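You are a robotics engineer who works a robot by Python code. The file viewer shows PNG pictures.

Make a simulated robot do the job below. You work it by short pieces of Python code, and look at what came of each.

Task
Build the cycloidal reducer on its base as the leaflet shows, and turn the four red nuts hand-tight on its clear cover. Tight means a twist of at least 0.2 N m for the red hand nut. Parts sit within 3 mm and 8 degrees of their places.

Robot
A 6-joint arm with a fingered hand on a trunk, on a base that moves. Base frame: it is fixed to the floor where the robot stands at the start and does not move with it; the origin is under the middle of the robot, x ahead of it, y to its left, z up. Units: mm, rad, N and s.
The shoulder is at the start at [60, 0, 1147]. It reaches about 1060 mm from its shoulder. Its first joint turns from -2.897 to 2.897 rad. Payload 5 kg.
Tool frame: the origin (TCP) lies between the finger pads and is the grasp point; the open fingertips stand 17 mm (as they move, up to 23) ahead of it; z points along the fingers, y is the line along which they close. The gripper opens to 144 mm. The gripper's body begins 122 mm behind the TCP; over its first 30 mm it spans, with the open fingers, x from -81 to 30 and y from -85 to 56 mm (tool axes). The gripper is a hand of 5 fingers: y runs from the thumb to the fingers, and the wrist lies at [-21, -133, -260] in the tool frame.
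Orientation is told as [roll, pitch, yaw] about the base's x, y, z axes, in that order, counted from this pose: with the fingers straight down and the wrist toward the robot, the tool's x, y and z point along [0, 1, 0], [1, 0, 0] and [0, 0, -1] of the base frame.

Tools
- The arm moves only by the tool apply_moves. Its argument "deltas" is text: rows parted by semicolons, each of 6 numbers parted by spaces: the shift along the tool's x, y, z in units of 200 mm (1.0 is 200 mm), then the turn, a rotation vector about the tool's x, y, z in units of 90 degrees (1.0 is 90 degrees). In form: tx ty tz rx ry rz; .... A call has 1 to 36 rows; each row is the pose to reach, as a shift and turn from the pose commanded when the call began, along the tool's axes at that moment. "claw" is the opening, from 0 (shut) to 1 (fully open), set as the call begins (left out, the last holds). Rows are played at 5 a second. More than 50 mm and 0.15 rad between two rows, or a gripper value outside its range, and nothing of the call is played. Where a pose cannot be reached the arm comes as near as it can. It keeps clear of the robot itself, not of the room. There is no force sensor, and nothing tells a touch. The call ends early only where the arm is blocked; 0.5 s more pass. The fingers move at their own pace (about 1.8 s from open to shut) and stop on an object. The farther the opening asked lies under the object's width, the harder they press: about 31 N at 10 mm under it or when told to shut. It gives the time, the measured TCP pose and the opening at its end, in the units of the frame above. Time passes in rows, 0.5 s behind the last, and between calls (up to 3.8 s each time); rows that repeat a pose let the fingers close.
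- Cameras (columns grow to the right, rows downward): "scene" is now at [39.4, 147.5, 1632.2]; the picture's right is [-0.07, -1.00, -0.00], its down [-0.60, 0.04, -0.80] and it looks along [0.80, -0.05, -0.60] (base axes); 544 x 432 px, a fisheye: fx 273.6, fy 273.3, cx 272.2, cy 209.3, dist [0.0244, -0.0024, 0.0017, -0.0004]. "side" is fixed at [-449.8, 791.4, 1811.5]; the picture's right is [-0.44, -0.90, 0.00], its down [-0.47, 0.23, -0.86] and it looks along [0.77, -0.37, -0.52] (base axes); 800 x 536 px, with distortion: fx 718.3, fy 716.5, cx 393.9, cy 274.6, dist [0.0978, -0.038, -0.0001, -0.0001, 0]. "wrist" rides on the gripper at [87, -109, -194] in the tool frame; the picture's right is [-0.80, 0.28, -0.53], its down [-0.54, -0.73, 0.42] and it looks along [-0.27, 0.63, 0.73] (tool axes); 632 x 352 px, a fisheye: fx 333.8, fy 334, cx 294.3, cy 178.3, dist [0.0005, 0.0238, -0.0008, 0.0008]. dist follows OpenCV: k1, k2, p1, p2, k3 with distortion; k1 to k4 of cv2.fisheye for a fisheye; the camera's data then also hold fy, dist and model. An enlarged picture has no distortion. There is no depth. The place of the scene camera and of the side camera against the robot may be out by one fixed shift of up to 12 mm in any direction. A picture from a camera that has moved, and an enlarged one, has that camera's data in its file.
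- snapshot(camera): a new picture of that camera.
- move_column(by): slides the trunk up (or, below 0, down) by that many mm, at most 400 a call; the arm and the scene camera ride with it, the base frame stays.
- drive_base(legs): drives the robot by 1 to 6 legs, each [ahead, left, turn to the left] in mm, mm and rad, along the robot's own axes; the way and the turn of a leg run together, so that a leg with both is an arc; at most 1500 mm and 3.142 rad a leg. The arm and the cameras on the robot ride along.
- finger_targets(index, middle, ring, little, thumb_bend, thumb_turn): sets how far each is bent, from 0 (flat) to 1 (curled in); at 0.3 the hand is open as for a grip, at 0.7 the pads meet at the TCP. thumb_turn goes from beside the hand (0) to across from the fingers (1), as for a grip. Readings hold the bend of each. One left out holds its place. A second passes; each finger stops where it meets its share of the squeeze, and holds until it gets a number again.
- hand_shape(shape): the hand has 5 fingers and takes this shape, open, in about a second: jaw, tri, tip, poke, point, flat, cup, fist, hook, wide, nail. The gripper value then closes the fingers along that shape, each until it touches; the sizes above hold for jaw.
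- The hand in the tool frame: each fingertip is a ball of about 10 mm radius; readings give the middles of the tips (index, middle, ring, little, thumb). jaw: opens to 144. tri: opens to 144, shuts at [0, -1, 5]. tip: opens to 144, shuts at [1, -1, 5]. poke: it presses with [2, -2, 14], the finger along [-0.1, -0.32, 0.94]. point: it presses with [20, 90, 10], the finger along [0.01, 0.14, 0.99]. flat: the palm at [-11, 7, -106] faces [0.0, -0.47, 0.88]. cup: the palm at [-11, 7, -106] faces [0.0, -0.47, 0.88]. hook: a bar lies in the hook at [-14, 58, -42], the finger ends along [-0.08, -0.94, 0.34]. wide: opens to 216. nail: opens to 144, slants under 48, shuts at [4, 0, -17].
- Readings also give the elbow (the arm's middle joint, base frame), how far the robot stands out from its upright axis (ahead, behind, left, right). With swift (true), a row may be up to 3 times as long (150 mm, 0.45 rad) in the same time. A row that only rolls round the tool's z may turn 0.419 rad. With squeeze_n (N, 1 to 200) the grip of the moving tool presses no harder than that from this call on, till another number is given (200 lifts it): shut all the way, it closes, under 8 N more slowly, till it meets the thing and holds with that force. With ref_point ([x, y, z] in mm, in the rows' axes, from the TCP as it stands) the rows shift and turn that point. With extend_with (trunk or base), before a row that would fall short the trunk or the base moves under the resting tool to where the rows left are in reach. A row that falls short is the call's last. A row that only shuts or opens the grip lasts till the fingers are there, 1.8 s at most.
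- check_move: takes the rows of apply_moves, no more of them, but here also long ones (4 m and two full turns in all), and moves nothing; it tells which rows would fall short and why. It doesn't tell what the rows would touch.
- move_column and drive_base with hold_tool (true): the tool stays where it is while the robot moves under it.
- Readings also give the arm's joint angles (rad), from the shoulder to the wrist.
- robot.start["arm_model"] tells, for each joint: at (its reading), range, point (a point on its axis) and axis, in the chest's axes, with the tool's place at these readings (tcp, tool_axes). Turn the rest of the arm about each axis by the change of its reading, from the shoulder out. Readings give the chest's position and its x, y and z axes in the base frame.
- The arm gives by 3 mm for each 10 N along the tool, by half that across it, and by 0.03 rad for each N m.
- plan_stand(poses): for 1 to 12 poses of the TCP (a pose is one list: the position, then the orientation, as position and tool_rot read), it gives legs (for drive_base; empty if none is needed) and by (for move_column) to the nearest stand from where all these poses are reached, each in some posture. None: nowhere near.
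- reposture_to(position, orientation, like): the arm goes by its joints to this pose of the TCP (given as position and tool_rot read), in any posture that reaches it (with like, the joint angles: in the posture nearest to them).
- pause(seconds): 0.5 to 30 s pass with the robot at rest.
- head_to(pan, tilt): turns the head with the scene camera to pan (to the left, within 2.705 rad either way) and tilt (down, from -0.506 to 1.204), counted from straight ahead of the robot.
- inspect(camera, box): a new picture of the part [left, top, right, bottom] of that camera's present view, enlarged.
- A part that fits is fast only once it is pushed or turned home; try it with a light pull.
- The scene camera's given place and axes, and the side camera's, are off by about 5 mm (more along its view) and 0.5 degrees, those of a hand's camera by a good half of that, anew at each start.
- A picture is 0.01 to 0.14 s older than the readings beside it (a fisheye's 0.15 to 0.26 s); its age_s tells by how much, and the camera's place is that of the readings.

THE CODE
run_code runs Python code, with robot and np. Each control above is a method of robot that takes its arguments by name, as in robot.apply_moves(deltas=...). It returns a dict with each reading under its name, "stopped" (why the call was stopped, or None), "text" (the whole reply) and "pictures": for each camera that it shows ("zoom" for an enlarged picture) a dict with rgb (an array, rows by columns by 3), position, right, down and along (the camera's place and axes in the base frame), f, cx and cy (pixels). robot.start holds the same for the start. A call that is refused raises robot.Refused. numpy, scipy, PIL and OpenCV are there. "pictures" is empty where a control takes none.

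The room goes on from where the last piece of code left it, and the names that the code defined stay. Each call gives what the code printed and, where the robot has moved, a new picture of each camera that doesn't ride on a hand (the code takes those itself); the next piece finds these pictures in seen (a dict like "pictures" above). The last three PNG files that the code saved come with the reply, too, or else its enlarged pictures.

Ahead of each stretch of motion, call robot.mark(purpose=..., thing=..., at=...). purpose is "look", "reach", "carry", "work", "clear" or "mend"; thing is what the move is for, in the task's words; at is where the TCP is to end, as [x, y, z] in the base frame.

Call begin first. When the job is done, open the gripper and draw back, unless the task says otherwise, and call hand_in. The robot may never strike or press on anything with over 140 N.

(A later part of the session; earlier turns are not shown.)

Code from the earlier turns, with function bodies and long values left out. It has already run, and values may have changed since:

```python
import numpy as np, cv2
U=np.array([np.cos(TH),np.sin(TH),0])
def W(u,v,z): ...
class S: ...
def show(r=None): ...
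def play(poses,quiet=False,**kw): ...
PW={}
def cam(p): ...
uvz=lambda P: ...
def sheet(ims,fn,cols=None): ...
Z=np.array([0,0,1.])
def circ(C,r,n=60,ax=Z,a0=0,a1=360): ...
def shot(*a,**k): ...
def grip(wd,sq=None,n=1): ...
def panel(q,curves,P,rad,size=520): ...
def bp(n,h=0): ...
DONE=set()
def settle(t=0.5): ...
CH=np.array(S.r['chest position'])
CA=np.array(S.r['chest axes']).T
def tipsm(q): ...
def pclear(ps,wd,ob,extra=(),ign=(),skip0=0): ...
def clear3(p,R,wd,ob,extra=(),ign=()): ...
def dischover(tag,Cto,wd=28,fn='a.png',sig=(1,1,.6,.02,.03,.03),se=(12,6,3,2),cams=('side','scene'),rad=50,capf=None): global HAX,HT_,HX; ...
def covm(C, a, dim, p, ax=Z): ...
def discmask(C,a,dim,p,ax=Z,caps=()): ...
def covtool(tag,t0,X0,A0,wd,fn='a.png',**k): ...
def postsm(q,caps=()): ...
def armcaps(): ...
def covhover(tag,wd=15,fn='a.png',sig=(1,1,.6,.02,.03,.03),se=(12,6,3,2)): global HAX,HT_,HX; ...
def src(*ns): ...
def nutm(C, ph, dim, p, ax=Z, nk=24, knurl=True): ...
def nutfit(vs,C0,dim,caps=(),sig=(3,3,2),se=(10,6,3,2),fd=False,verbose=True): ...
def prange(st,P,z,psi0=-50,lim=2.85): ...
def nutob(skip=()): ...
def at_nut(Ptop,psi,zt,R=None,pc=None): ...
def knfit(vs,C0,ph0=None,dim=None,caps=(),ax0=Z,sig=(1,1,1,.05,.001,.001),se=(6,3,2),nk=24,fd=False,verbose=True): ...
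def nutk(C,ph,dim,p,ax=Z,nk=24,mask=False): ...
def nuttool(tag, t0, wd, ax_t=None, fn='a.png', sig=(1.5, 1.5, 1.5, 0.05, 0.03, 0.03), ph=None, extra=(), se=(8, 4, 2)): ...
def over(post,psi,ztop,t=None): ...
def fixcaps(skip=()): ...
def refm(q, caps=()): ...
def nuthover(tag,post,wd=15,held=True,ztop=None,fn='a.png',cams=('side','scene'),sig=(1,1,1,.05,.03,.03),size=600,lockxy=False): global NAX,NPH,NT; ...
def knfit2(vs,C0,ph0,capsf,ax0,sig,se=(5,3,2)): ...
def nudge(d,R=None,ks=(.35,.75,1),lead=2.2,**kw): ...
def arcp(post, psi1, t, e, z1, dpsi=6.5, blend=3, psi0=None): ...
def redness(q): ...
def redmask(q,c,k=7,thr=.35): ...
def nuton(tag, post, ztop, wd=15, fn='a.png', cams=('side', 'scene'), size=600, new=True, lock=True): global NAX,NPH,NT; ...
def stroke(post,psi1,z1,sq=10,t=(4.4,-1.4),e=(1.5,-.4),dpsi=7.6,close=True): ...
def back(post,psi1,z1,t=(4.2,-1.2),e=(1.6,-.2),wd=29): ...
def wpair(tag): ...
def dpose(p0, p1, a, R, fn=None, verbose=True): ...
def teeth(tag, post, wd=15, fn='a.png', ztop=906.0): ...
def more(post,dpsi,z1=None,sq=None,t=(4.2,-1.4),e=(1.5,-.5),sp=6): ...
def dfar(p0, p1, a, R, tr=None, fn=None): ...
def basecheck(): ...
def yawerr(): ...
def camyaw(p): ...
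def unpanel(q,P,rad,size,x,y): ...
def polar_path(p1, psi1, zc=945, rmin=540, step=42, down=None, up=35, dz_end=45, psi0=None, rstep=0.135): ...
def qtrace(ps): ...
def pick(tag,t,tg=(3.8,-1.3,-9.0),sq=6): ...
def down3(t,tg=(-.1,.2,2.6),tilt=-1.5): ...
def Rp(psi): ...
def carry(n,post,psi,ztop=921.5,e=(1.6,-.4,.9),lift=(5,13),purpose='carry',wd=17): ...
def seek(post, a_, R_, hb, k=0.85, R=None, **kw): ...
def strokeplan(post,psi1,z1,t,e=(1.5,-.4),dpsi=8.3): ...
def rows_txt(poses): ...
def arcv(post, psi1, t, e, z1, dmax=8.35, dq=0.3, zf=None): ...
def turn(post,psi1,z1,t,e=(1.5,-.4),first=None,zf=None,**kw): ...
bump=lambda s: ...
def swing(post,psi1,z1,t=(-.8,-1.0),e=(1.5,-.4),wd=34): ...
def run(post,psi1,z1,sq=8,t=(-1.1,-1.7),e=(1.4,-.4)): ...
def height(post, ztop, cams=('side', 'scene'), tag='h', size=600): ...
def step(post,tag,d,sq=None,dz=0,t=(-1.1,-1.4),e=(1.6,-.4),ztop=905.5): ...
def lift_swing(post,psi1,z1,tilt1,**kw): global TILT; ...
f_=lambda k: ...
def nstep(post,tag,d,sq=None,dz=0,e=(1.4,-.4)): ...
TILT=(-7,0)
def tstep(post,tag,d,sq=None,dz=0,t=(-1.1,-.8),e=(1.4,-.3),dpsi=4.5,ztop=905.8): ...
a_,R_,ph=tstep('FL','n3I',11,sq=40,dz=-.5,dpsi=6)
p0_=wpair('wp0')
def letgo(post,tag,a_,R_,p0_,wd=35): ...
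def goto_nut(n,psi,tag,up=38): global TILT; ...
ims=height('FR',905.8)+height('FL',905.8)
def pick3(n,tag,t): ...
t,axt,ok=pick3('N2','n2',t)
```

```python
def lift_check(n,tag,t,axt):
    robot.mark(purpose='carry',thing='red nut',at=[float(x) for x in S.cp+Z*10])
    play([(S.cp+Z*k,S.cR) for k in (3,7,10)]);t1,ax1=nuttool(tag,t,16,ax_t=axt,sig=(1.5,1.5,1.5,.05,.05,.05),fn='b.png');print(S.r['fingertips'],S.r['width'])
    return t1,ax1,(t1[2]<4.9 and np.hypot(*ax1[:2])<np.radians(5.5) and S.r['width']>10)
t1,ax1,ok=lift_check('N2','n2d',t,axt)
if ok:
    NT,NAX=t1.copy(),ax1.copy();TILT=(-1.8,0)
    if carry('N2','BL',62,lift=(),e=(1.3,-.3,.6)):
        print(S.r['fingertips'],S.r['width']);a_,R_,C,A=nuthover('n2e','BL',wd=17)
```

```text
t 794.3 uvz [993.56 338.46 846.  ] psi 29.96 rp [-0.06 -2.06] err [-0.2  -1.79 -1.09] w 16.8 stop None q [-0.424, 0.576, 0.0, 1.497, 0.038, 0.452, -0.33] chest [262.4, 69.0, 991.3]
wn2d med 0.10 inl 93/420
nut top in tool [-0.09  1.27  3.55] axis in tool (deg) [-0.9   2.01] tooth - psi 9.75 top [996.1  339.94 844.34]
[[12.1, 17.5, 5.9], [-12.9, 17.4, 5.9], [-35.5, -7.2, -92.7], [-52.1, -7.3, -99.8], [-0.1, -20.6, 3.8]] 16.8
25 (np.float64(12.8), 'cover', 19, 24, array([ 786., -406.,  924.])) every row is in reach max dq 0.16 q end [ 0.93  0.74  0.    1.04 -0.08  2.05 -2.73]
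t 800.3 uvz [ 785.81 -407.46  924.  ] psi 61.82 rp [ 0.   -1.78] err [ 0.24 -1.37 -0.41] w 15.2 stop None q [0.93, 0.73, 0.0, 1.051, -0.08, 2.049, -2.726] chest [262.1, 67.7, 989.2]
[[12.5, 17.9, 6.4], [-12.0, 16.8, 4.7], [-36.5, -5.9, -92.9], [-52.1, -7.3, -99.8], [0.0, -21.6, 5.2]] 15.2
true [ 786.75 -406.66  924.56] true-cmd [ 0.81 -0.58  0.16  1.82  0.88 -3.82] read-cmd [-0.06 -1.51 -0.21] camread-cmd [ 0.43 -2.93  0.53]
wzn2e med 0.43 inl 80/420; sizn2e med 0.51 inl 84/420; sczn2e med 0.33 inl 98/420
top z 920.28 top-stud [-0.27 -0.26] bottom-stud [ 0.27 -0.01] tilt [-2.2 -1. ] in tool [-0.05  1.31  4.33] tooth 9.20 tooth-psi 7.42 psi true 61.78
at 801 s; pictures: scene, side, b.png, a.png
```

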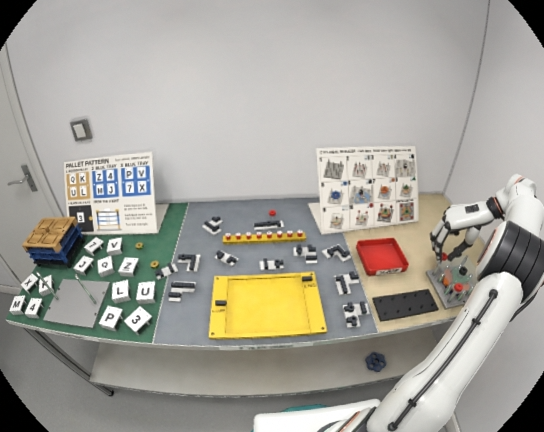

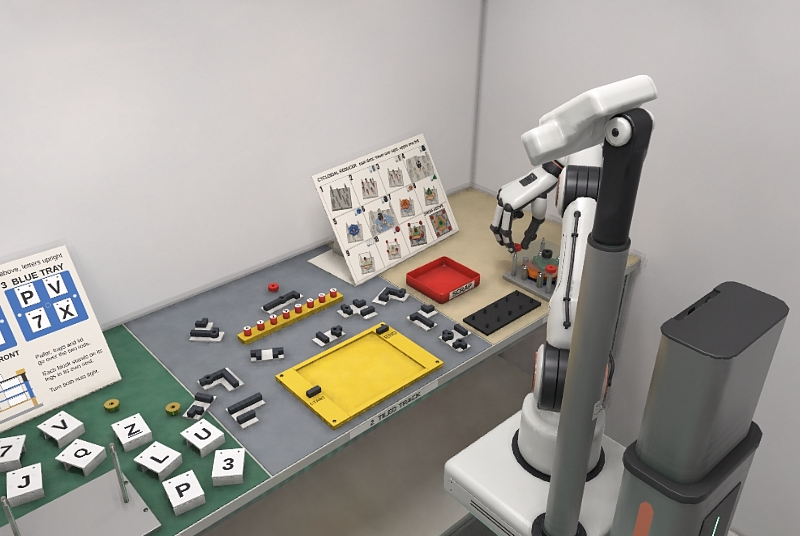

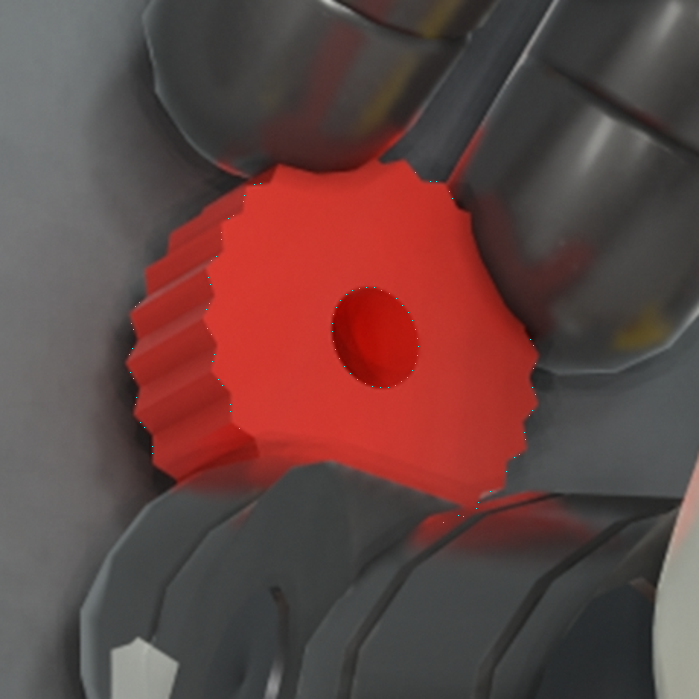

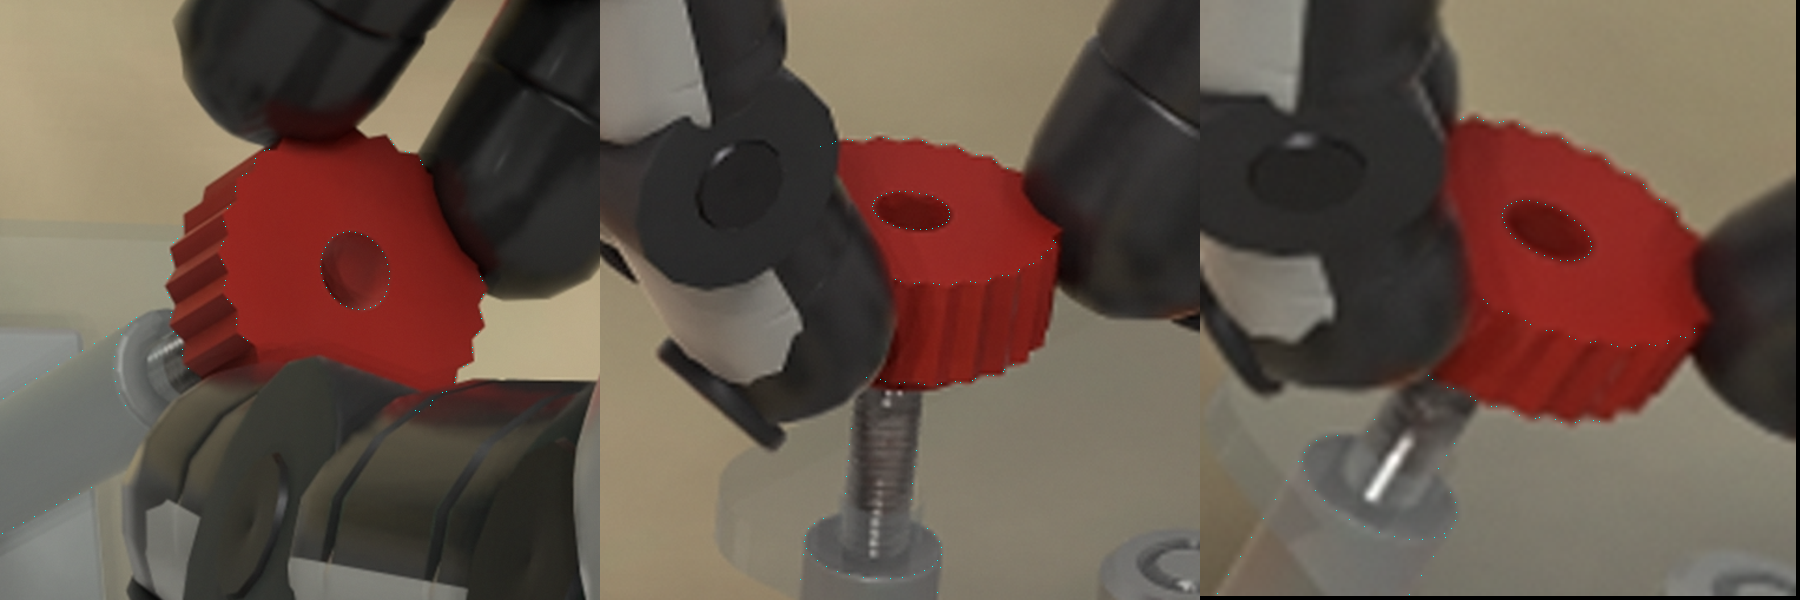

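```python
nudge(-U*.15-Z*12.0,ks=(.1,.22,.36,.52,.7,.88,1),lead=10)
a_,R_,C=nuton('n2f','BL',909.8,wd=17,lock=False)
o=prange((CH,CA),bp('BL'),912);print(list(o)[0],list(o)[-1]);
for k in (-190,-180,-170,60,70): print(k,o.get(k))
```

```text
t 802.7 uvz [ 784.99 -406.31  913.4 ] psi 61.82 rp [ 0.   -1.78] err [-0.71 -0.43  0.99] w 17.4 stop None q [0.93, 0.733, 0.0, 1.072, -0.065, 2.018, -2.723] chest [262.2, 67.5, 989.2]
true [ 786.65 -405.84  913.38] true-cmd [ 0.86  0.24  0.98  1.75  1.37 -4.32] read-cmd [-0.85 -0.01  1.09] camread-cmd [-0.4  -0.87  0.6 ]
wzn2f med 0.38 inl 87/420; sizn2f med 0.39 inl 86/420; sczn2f med 0.38 inl 96/420
top z 909.86 top-stud [0.03 0.11] in tool [-0.61  1.12  3.57] tooth 8.85 tooth-psi 7.10 psi true 61.75 tips [11.8, 18.5, 5.4] [0.0, -21.6, 4.4]
-190 70
-190 [ 0.61  0.92  0.    0.75 -1.57  2.85  1.38]
-180 [ 0.58  0.85  0.    0.87 -1.4   2.57  1.48]
-170 [ 0.56  0.78  0.    0.99 -1.31  2.36  1.51]
60 [ 0.92  0.71  0.    1.1  -0.05  1.95 -2.66]
70 [ 0.9   0.78  0.    0.98 -0.19  2.13 -2.86]
at 803 s; pictures: scene, side, a.png
```

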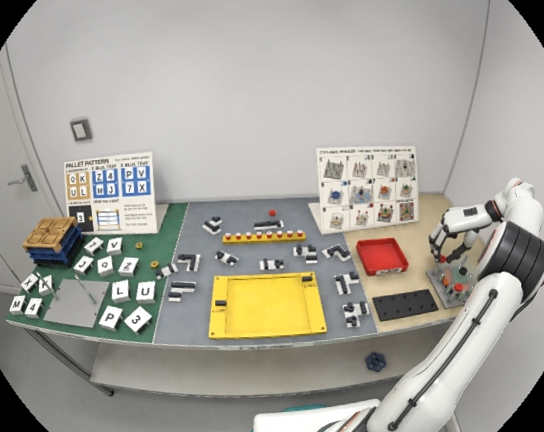

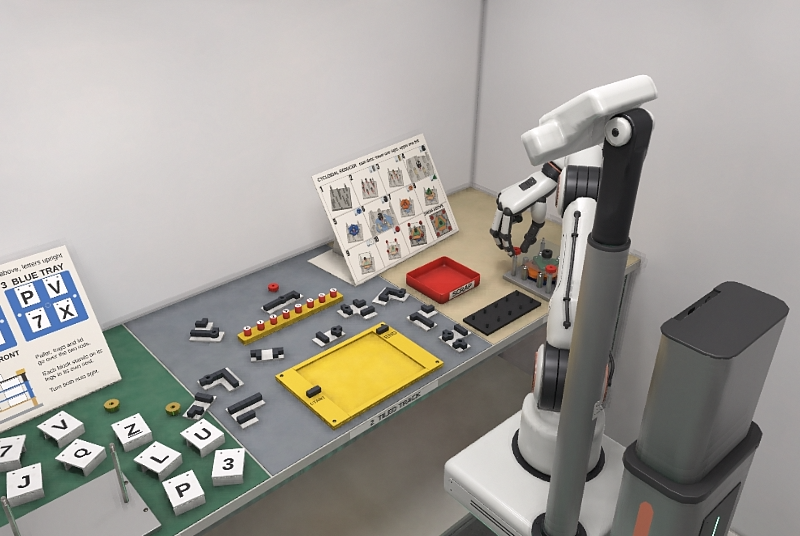

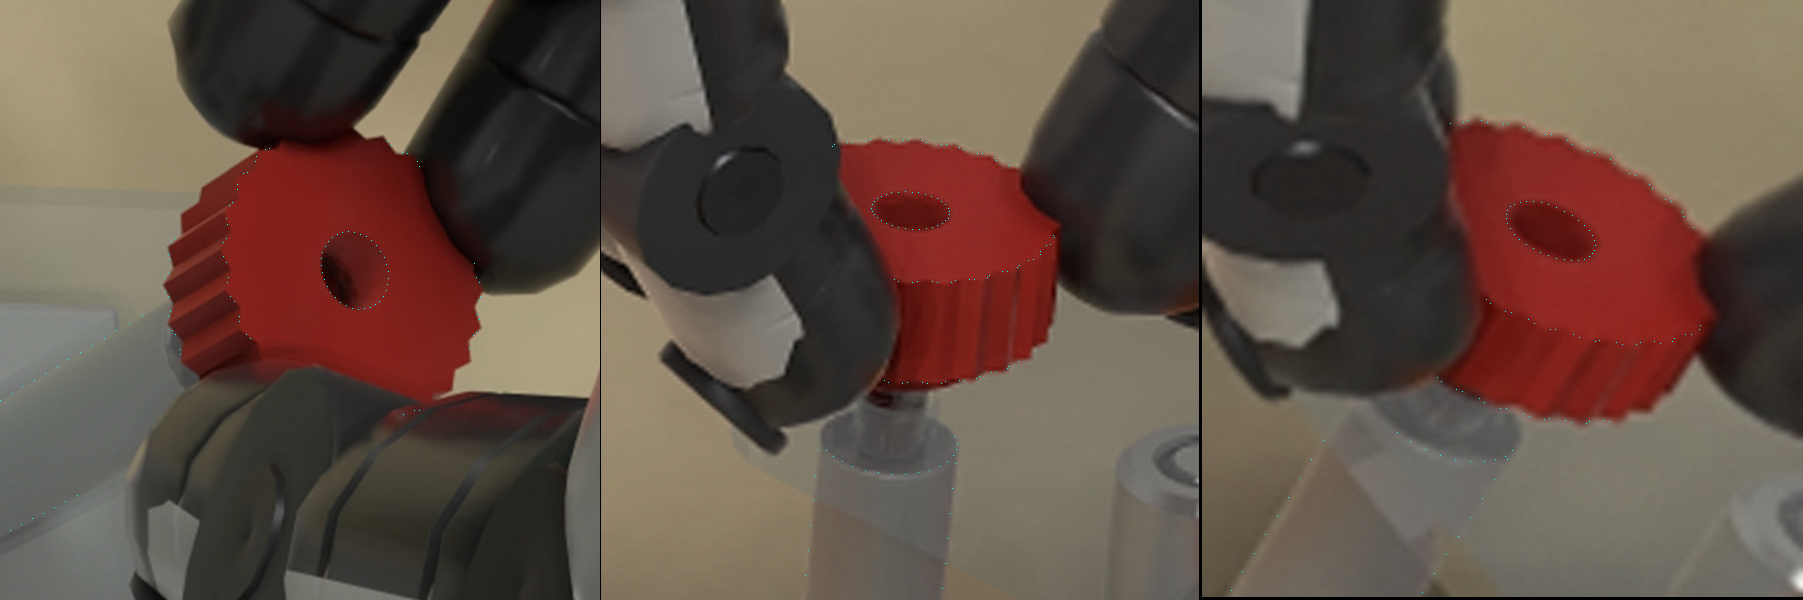

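```python
EB=(1.1,-.2);TC=(-.8,-.5)
cs=arcv('BL',-180,(-.5,1.),EB,911.8);al=sum(cs,[]);T=qtrace(al);t_=robot.check_move(deltas=rows_txt(al[1::2]+al[-1:]))['text'].split('\n')[0];print([len(c) for c in cs],T[-1].round(2),t_,pclear(al,17,nutob(['BL']),ign=['bench','cover']))
assert t_.startswith('every')
def quick(tag,post,ztop,wd=15):
    a,R,ph=teeth(tag,post,wd=wd,ztop=ztop,fn=None);return ph
turn('BL',-180,911.8,(-.5,1.),EB,squeeze_n=8);quick('n2g','BL',909.2)
swing('BL',68,911.6,TC,EB);a_,R_,C=nuton('n2h','BL',909.2,wd=34,fn='b.png')
if abs(C[2]-909.19)<.25:
    run('BL',-180,911.2,8,TC,EB);quick('n2i','BL',908.5);swing('BL',68,911.5,TC,EB);a_,R_,C=nuton('n2j','BL',908.5,wd=34,fn='a.png')
```

```text
[32] [ 0.57  0.88  0.    0.82 -1.5   2.67  1.39  0.    0.08] every row is in reach (np.float64(25.7), 'knob', 6, 22, array([ 787., -404.,  912.]))
t 810.4 uvz [ 788.97 -406.15  912.5 ] psi -179.97 rp [ 0.06 -1.72] err [ 1.46 -0.33  0.7 ] w 16.1 stop None q [0.572, 0.874, 0.0, 0.833, -1.496, 2.663, 1.4] chest [262.4, 68.0, 989.2]
n2g psi -180.0 tooth 6.08 tooth-psi 6.07 in tool [-0.3  1.6  3.9] true-cmd [1.8 0.2 1. ] yaw err 0.2 w 16.1 [13.0, 18.5, 6.5] [0.1, -19.9, 3.8] 0.65 [0.65, 1.0]
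t 819.0 uvz [ 786.41 -403.38  912.  ] psi 68.01 rp [ 0.06 -1.83] err [0.09 0.86 0.4 ] w 32.4 stop None q [0.915, 0.773, 0.0, 1.005, -0.15, 2.124, -2.845] chest [262.1, 67.6, 989.2]
true [ 787.13 -403.93  912.21] true-cmd [ 1.04  0.25  0.61  0.74 -2.19  0.78] read-cmd [0.32 0.8  0.4 ] camread-cmd [ 0.61 -1.24  0.51]
wzn2h med 0.49 inl 121/420; sizn2h med 0.41 inl 138/420; sczn2h med 0.40 inl 147/420
top z 909.17 top-stud [0.04 0.08] in tool [-1.02 -0.9   3.02] tooth 6.08 tooth-psi 13.04 psi true 68.05 tips [12.0, 26.7, 6.5] [-0.2, -27.8, 5.0]
t 827.3 uvz [ 786.11 -405.99  911.8 ] psi -179.97 rp [ 0.11 -1.95] err [ 0.03 -0.25  0.6 ] w 15.6 stop None q [0.574, 0.873, 0.0, 0.84, -1.491, 2.655, 1.407] chest [262.4, 67.9, 989.2]
n2i psi -180.0 tooth 6.36 tooth-psi 6.27 in tool [-0.7  0.1  3.5] true-cmd [1.7 0.1 0.6] yaw err 1.6 w 15.6 [11.8, 14.5, 6.2] [-0.4, -20.6, 4.1] 0.67 [0.64, 1.0]
t 835.9 uvz [ 785.28 -403.69  912.3 ] psi 68.01 rp [ 0.   -1.95] err [-0.91  0.26  0.8 ] w 33.1 stop None q [0.915, 0.771, 0.0, 1.011, -0.147, 2.121, -2.845] chest [262.1, 67.6, 989.2]
true [ 787.09 -403.41  912.55] true-cmd [ 1.    0.77  1.05  4.3  -1.35  0.17] read-cmd [-0.81  0.49  0.8 ] camread-cmd [0.92 0.41 1.21]
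wzn2j med 0.65 inl 103/420; sizn2j med 0.58 inl 124/420; sczn2j med 0.42 inl 146/420
top z 908.54 top-stud [0.09 0.09] in tool [-1.3  -1.39  3.97] tooth 6.26 tooth-psi 13.25 psi true 68.01 tips [11.7, 27.0, 6.9] [0.4, -27.6, 3.9]
at 836 s; pictures: scene, side, b.png, a.png
```

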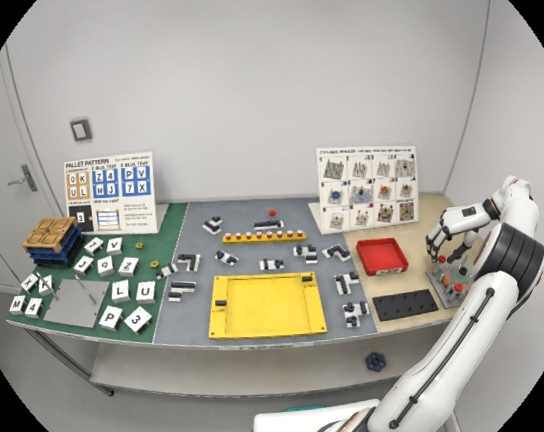

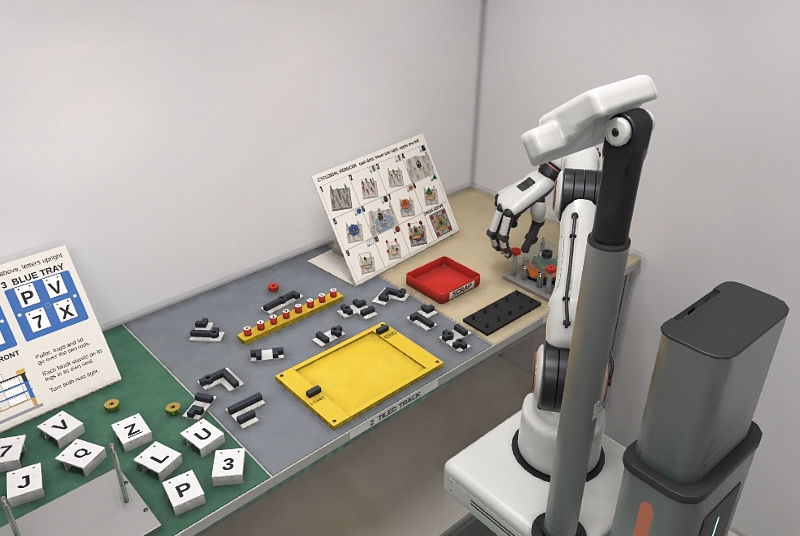

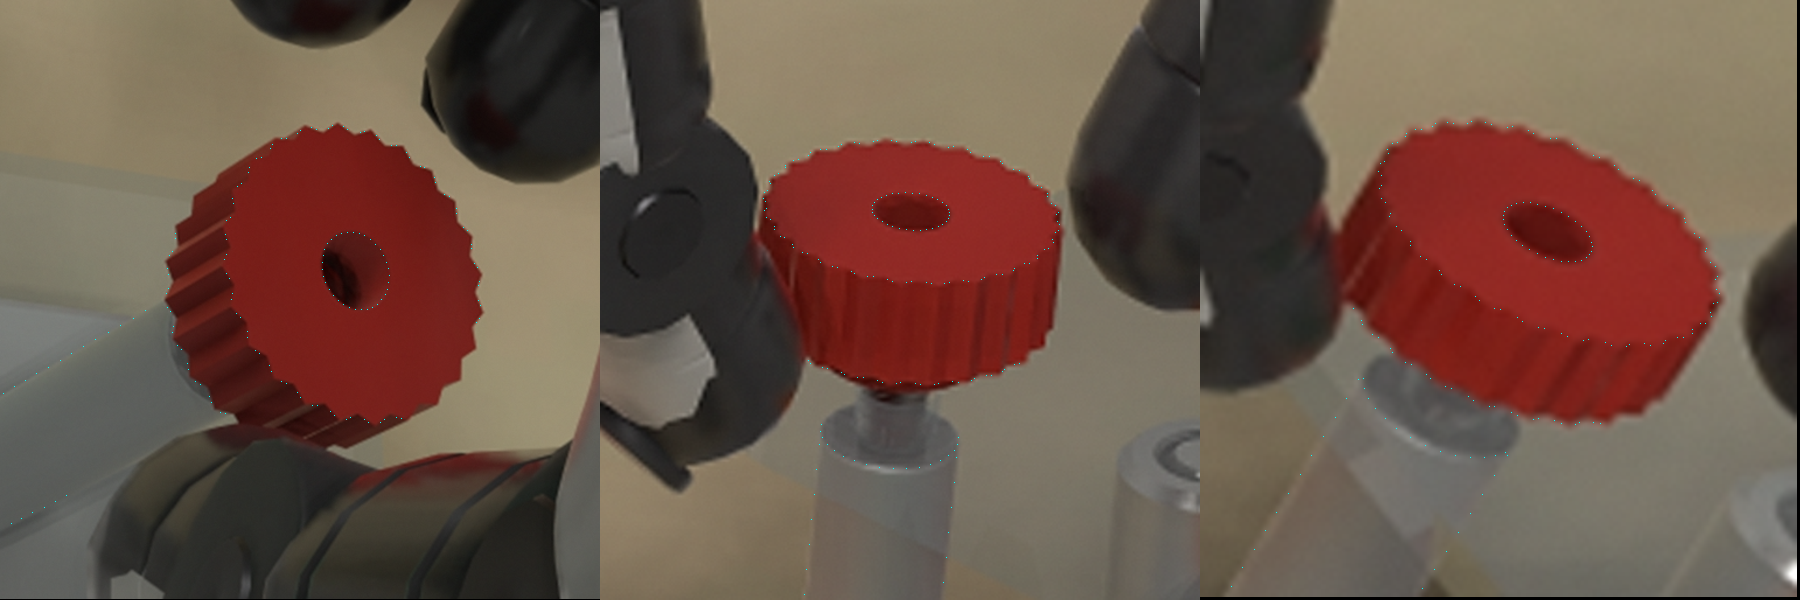

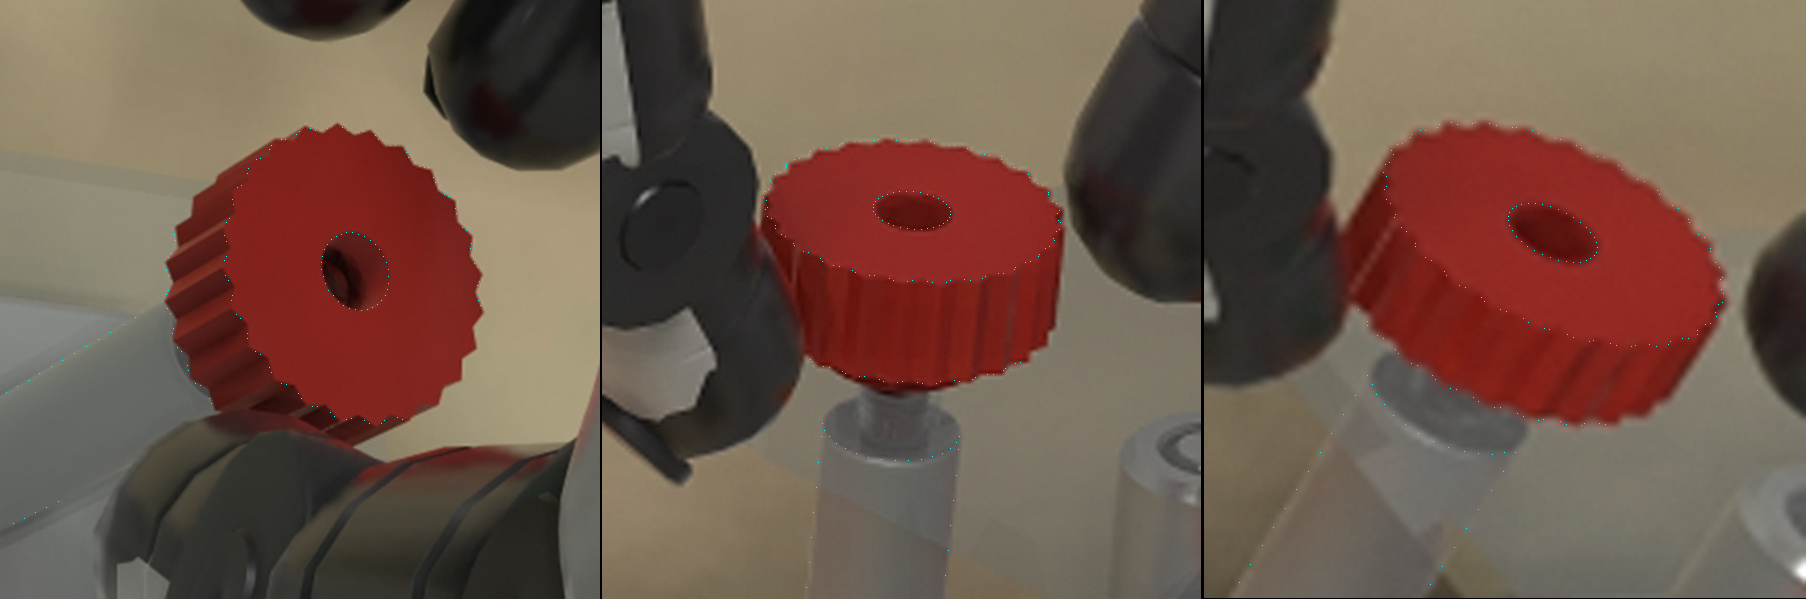

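```python
zexp=908.52
for k,tag in enumerate(('k','m','o')):
    zexp-=.69
    run('BL',-180,910.8 if k<2 else 910.5,8,TC,EB);quick('n2'+tag,'BL',zexp);swing('BL',68,911.0 if k<2 else 910.6,TC,EB);a_,R_,C=nuton('n2'+tag+'2','BL',zexp,wd=34,fn='a.png')
    if abs(C[2]-zexp)>.3: print('off');break
basecheck()
```

```text
t 844.3 uvz [ 786.46 -407.74  910.9 ] psi -180.08 rp [ 0.4  -1.83] err [ 0.83 -1.85  0.1 ] w 14.6 stop None q [0.574, 0.869, 0.0, 0.846, -1.478, 2.637, 1.428] chest [262.2, 67.8, 989.2]
n2k psi -180.0 tooth 9.81 tooth-psi 9.86 in tool [-1.9 -0.5  4. ] true-cmd [ 1.2 -1.1  1. ] yaw err -0.7 w 14.6 [13.2, 14.0, 5.2] [0.5, -22.6, 3.6] 0.68 [0.64, 1.0]
t 852.8 uvz [ 786.67 -405.83  911.3 ] psi 67.95 rp [ 0.06 -1.89] err [ 0.99 -1.44  0.3 ] w 34.2 stop None q [0.915, 0.778, 0.0, 1.002, -0.152, 2.126, -2.845] chest [262.1, 67.6, 989.2]
true [ 787.97 -404.45  911.45] true-cmd [ 1.88 -0.27  0.45  3.34  2.9  -0.85] read-cmd [ 0.58 -1.65  0.3 ] camread-cmd [ 1.42 -1.4   0.11]
wzn2k2 med 1.02 inl 71/420; sizn2k2 med 0.55 inl 129/420; sczn2k2 med 0.38 inl 148/420
top z 907.85 top-stud [0.13 0.01] in tool [-0.19 -0.79  3.58] tooth 10.09 tooth-psi 2.14 psi true 67.95 tips [11.2, 27.6, 6.7] [0.2, -29.0, 3.8]
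t 860.8 uvz [ 785.74 -406.2   911.3 ] psi -179.86 rp [ 0.34 -1.72] err [-0.27 -0.55  0.5 ] w 13.4 stop None q [0.574, 0.867, 0.0, 0.85, -1.471, 2.632, 1.428] chest [262.1, 68.1, 989.2]
n2m psi -180.0 tooth 14.67 tooth-psi 14.44 in tool [-0.7 -0.2  4.4] true-cmd [1.5 0.3 0.7] yaw err 4.1 w 13.4 [12.0, 15.9, 6.0] [-0.3, -22.0, 3.5] 0.66 [0.65, 1.0]
t 869.4 uvz [ 786.11 -404.85  912.1 ] psi 68.01 rp [-0.11 -1.66] err [ 0.19 -0.64  1.1 ] w 32.1 stop None q [0.913, 0.773, 0.0, 1.007, -0.148, 2.119, -2.843] chest [262.1, 67.6, 989.2]
true [ 787.64 -404.21  911.86] true-cmd [ 1.55 -0.03  0.86  0.06 -0.96  1.88] read-cmd [ 0.02 -0.67  1.1 ] camread-cmd [ 0.59 -1.92  1.15]
wzn2m2 med 0.63 inl 103/420; sizn2m2 med 0.54 inl 127/420; sczn2m2 med 0.37 inl 149/420
top z 907.20 top-stud [0.1  0.07] in tool [-0.51 -0.87  4.63] tooth 14.75 tooth-psi 6.64 psi true 68.11 tips [12.5, 27.3, 6.0] [0.0, -30.0, 5.2]
t 877.9 uvz [ 787.06 -405.94  909.8 ] psi -179.86 rp [ 0.17 -1.83] err [ 0.93  0.05 -0.7 ] w 16.1 stop None q [0.574, 0.869, 0.0, 0.846, -1.478, 2.639, 1.422] chest [262.5, 67.8, 989.2]
n2o psi -180.0 tooth 6.01 tooth-psi 5.84 in tool [-1.1  0.3  5.4] true-cmd [ 1.9 -0.2  1.2] yaw err 3.0 w 16.1 [11.9, 15.6, 4.7] [-0.6, -20.5, 3.8] 0.68 [0.65, 1.0]
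t 886.4 uvz [ 786.62 -404.88  910.9 ] psi 67.78 rp [-0.23 -1.66] err [ 0.69 -0.54  0.3 ] w 33.3 stop None q [0.915, 0.77, 0.0, 1.016, -0.143, 2.11, -2.841] chest [262.1, 67.6, 989.2]
true [ 786.85 -403.84  911.3 ] true-cmd [ 0.76  0.33  0.7   0.62 -3.82 -1.83] read-cmd [ 0.53 -0.71  0.3 ] camread-cmd [ 1.02 -0.69  1.16]
wzn2o2 med 0.75 inl 93/420; sizn2o2 med 1.01 inl 76/420; sczn2o2 med 0.41 inl 144/420
top z 906.70 top-stud [0.11 0.14] in tool [-1.35 -0.84  4.58] tooth 5.87 tooth-psi 12.97 psi true 67.90 tips [13.4, 26.9, 6.0] [-1.4, -29.7, 3.5]
base moved [-0.27 -0.22] deg 0.01
at 886 s; pictures: scene, side, a.png
```

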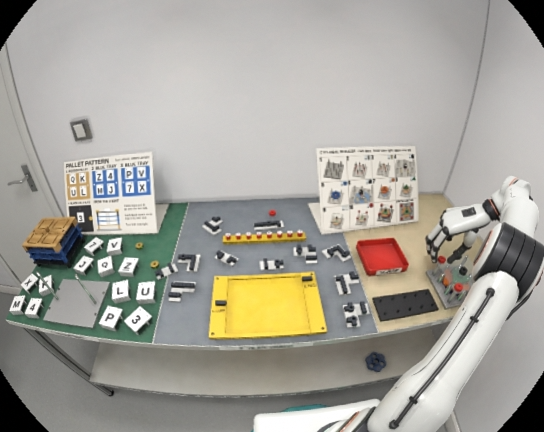

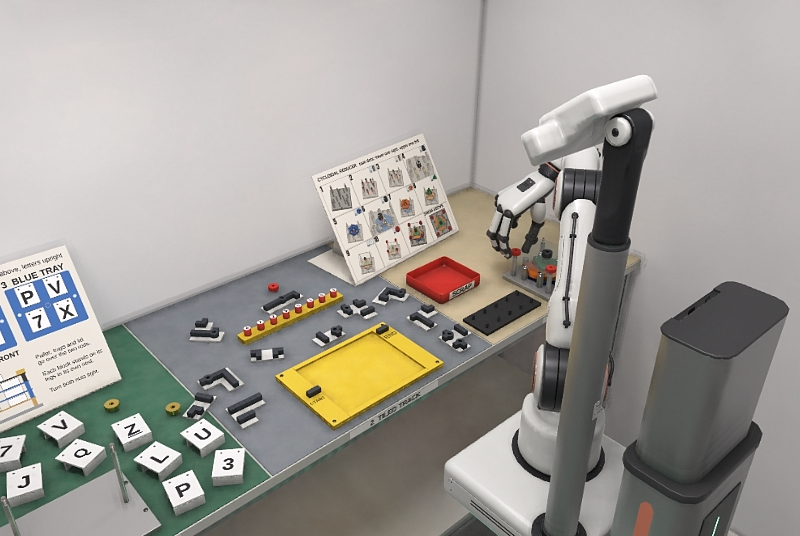

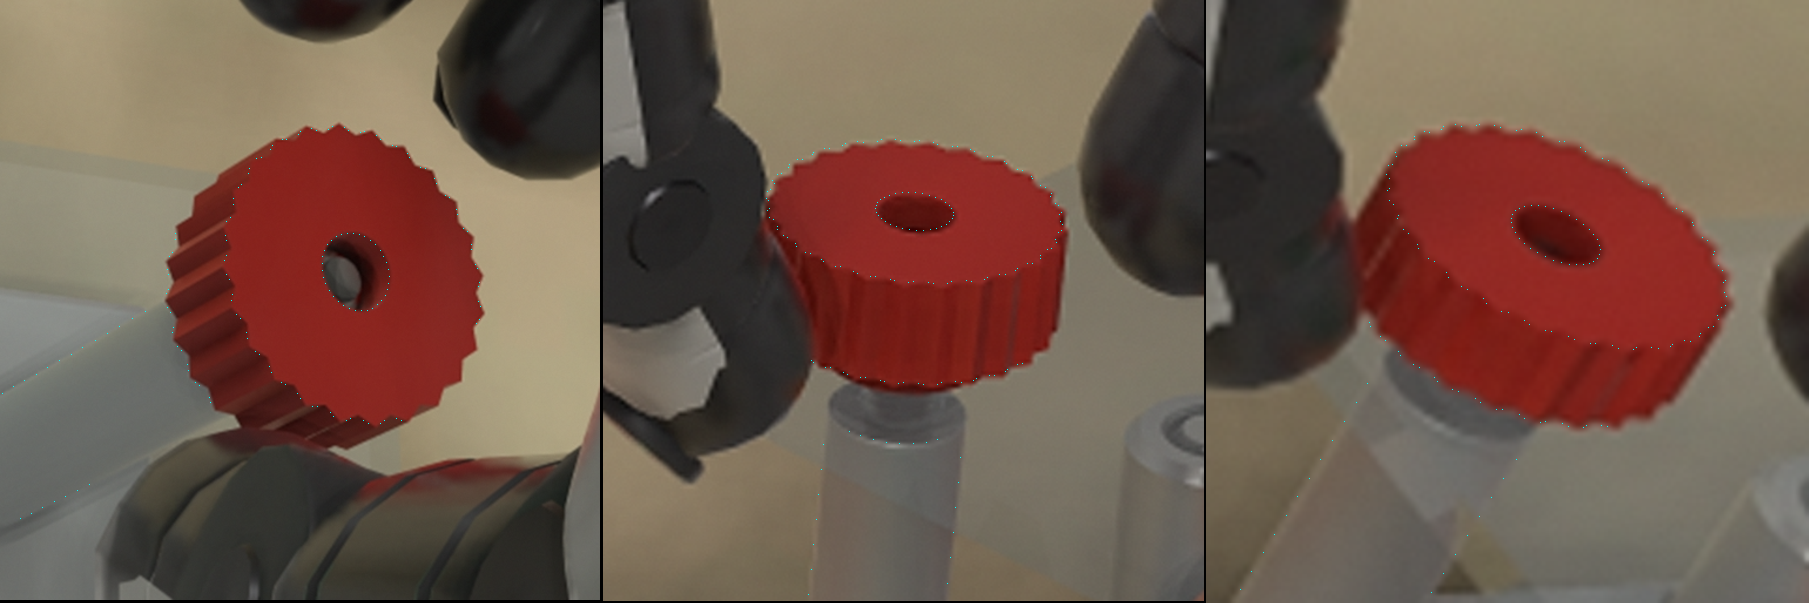

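```python
show(); print(S.psi,TILT,uvz(S.cp),S.r['shape'],sorted(DONE))
sheet(height('BL',906.5),'a.png',2)
```

```text
t 886.4 uvz [ 786.62 -404.88  910.9 ] psi 67.78 rp [-0.23 -1.66] err [ 0.69 -0.54  0.3 ] w 33.3 stop None q [0.915, 0.77, 0.0, 1.016, -0.143, 2.11, -2.841] chest [262.1, 67.6, 989.2]
68 (-1.8, 0) [ 786.09 -404.18  910.6 ] tri ['FLnut', 'FRnut', 'I0', 'I1', 'I2', 'N2', 'N3', 'N4', 'R0', 'R1', 'R2', 'R3', 'R4', 'R5', 'R6', 'blue', 'cam1', 'cam2', 'cover', 'green', 'orange']
BL side top z 906.46 side off -0.02 tooth 5.9
BL scene top z 906.62 side off -0.07 tooth 5.8
at 886 s; pictures: a.png
```

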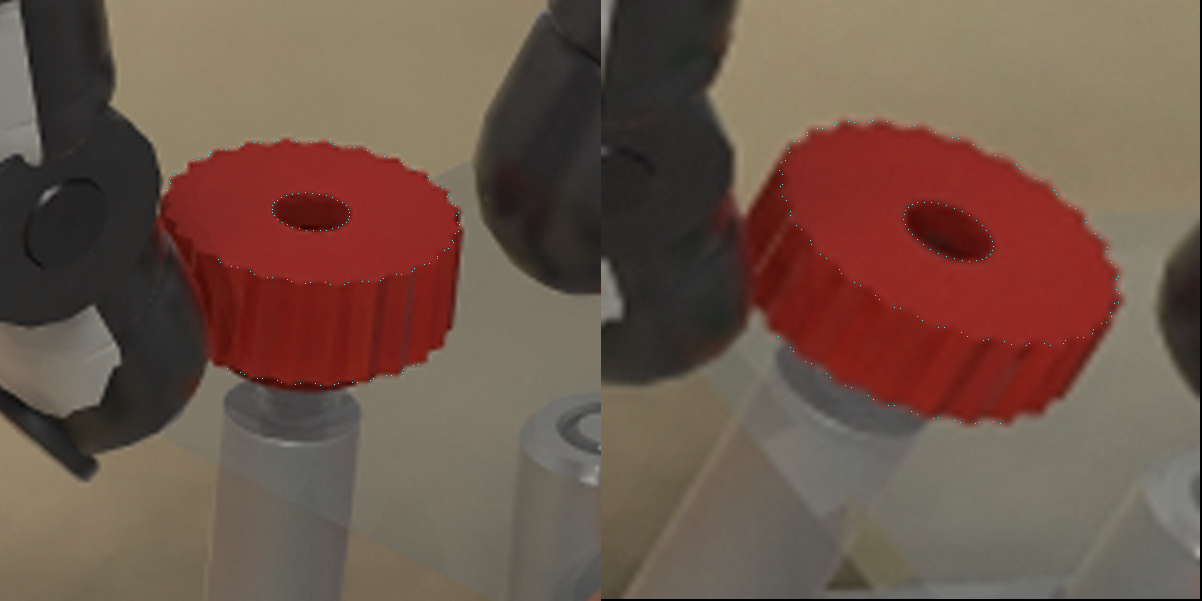

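```python
import inspect as _ins
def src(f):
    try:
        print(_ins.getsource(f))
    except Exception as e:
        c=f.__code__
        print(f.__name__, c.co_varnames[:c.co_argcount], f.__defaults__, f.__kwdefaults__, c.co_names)
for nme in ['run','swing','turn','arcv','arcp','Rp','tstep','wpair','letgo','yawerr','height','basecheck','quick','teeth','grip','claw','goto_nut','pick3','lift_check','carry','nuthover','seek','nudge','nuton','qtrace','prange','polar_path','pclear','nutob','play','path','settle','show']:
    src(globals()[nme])
print(S.__dict__ if hasattr(S,'__dict__') else S)
print(TILT,TC,EB,DONE)
```

```text
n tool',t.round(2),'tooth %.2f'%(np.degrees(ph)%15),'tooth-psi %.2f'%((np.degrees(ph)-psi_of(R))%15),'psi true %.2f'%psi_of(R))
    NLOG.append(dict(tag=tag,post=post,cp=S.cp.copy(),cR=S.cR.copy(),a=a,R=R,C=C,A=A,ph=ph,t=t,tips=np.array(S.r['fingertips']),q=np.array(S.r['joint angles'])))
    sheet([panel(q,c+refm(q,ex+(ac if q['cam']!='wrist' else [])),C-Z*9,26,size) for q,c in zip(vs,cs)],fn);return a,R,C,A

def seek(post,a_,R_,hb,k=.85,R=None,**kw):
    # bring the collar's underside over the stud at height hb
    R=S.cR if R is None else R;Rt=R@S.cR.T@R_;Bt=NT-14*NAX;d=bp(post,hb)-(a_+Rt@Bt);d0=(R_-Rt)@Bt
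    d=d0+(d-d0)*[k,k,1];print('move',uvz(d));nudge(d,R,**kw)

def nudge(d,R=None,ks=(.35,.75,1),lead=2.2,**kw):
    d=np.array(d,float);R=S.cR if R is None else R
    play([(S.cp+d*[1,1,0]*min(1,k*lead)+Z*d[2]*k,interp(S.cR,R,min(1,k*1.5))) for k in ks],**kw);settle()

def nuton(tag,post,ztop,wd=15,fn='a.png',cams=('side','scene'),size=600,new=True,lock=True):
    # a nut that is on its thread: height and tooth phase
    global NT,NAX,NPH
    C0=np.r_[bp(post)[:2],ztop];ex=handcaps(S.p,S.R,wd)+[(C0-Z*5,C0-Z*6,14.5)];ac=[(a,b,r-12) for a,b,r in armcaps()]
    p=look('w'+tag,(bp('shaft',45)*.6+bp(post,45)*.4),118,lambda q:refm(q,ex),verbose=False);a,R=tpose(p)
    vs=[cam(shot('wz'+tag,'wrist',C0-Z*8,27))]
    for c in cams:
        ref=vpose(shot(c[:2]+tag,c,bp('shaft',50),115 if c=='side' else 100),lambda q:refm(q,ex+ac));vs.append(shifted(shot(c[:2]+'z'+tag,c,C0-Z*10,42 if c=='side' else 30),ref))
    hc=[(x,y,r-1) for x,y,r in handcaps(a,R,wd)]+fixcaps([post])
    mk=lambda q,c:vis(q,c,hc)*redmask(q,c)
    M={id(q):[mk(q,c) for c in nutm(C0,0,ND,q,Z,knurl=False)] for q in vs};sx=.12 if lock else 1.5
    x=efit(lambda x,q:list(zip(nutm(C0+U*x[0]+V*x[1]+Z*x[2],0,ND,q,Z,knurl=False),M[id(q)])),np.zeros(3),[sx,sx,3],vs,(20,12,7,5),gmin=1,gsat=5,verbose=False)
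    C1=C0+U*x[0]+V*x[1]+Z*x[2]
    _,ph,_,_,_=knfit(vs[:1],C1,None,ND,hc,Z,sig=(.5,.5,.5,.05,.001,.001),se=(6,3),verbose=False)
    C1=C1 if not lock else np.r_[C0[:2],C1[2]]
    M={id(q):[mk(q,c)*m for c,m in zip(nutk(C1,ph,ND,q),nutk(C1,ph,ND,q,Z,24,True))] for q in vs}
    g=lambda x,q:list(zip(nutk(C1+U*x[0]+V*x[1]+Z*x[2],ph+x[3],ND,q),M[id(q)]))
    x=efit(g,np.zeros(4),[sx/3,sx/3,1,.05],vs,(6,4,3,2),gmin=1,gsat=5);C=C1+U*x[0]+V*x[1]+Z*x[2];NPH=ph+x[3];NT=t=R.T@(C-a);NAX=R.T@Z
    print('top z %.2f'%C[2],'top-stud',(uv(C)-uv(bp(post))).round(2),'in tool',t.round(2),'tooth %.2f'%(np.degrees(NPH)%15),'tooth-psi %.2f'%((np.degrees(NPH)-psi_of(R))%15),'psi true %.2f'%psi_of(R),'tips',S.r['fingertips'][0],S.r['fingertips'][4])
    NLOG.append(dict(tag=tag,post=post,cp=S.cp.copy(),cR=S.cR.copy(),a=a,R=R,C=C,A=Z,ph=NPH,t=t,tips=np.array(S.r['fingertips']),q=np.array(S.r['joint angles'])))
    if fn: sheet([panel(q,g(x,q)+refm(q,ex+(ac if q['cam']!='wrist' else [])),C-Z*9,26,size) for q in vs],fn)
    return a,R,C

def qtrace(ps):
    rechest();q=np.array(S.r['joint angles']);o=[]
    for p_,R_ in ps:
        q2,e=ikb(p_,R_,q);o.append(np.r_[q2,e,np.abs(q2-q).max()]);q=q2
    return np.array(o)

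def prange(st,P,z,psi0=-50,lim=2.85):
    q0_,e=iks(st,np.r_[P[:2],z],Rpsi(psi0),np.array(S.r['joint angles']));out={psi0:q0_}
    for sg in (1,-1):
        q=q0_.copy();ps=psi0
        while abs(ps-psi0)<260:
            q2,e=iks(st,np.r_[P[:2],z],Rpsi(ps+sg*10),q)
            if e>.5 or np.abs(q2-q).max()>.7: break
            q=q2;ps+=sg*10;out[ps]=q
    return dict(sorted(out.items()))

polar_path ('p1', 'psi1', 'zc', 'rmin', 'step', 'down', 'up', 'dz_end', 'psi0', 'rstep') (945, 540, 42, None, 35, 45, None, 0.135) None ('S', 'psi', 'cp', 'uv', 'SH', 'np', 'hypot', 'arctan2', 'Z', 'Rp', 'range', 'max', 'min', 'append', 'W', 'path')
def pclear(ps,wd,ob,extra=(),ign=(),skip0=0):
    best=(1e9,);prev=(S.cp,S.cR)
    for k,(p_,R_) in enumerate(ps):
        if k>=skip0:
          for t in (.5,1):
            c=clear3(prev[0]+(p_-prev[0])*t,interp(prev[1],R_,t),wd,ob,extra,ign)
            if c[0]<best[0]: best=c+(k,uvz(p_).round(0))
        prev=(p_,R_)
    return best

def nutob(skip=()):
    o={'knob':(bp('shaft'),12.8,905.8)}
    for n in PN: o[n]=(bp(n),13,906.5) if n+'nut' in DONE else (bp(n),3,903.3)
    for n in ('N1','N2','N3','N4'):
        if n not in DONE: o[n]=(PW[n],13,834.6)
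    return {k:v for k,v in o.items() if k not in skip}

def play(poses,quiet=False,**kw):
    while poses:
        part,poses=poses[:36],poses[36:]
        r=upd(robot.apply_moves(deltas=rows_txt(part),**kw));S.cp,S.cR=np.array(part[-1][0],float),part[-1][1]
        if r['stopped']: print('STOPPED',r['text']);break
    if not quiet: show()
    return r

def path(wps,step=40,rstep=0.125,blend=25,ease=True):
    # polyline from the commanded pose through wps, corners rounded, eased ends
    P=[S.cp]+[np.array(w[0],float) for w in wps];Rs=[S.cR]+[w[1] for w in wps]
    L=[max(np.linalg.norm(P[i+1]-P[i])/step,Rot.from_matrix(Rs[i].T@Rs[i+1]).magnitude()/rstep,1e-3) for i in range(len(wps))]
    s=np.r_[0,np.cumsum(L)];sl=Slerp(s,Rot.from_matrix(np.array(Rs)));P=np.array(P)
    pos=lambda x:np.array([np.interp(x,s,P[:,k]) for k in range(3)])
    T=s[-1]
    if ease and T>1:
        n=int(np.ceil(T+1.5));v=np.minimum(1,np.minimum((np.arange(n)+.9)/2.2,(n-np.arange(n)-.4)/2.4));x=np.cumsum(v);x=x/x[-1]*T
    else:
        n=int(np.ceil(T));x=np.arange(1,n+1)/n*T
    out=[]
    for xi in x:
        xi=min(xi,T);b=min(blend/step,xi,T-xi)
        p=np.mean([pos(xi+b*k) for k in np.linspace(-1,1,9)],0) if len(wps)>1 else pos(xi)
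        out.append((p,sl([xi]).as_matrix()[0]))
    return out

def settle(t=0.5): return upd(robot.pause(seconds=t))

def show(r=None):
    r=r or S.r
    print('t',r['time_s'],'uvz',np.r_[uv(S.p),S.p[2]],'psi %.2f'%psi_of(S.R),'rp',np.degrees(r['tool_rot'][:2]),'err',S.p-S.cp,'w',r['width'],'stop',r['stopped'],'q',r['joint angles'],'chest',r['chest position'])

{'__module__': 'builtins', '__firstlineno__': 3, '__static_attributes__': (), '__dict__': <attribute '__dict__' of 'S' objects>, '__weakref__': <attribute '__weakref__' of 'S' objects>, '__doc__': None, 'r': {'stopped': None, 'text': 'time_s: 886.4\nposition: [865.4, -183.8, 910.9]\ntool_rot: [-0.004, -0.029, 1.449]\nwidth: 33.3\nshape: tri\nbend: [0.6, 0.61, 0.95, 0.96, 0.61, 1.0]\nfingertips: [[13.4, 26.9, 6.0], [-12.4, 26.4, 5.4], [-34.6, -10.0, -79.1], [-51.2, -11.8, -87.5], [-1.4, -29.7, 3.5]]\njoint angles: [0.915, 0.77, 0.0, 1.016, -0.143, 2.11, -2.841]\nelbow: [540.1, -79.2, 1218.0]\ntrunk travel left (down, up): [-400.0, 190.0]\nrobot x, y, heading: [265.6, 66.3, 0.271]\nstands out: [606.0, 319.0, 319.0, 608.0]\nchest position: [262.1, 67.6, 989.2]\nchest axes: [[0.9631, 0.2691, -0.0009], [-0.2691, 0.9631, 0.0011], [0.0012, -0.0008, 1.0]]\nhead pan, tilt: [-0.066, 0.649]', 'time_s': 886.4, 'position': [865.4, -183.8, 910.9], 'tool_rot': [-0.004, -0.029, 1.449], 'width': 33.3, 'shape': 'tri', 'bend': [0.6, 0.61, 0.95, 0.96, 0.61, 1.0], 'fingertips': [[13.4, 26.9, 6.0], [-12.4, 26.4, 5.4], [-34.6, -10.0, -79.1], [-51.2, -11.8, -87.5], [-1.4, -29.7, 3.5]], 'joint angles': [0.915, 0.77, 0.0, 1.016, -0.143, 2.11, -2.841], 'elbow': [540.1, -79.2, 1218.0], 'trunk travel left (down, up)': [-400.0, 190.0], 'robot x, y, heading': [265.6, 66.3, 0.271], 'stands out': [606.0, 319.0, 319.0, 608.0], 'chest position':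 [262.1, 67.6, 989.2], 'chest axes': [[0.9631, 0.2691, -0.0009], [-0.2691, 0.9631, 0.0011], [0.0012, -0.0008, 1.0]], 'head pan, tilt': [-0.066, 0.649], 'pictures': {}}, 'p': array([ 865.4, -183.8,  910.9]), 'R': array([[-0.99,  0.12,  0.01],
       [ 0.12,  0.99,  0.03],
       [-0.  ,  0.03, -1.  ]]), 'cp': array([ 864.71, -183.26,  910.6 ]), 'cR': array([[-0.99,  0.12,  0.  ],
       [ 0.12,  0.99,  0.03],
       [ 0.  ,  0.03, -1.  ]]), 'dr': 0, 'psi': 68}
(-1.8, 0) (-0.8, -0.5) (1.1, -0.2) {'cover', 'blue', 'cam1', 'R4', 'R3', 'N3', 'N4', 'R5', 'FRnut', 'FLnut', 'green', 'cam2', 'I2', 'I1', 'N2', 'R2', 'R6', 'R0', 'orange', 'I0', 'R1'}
at 886 s; pictures: none, as the robot has not moved
```

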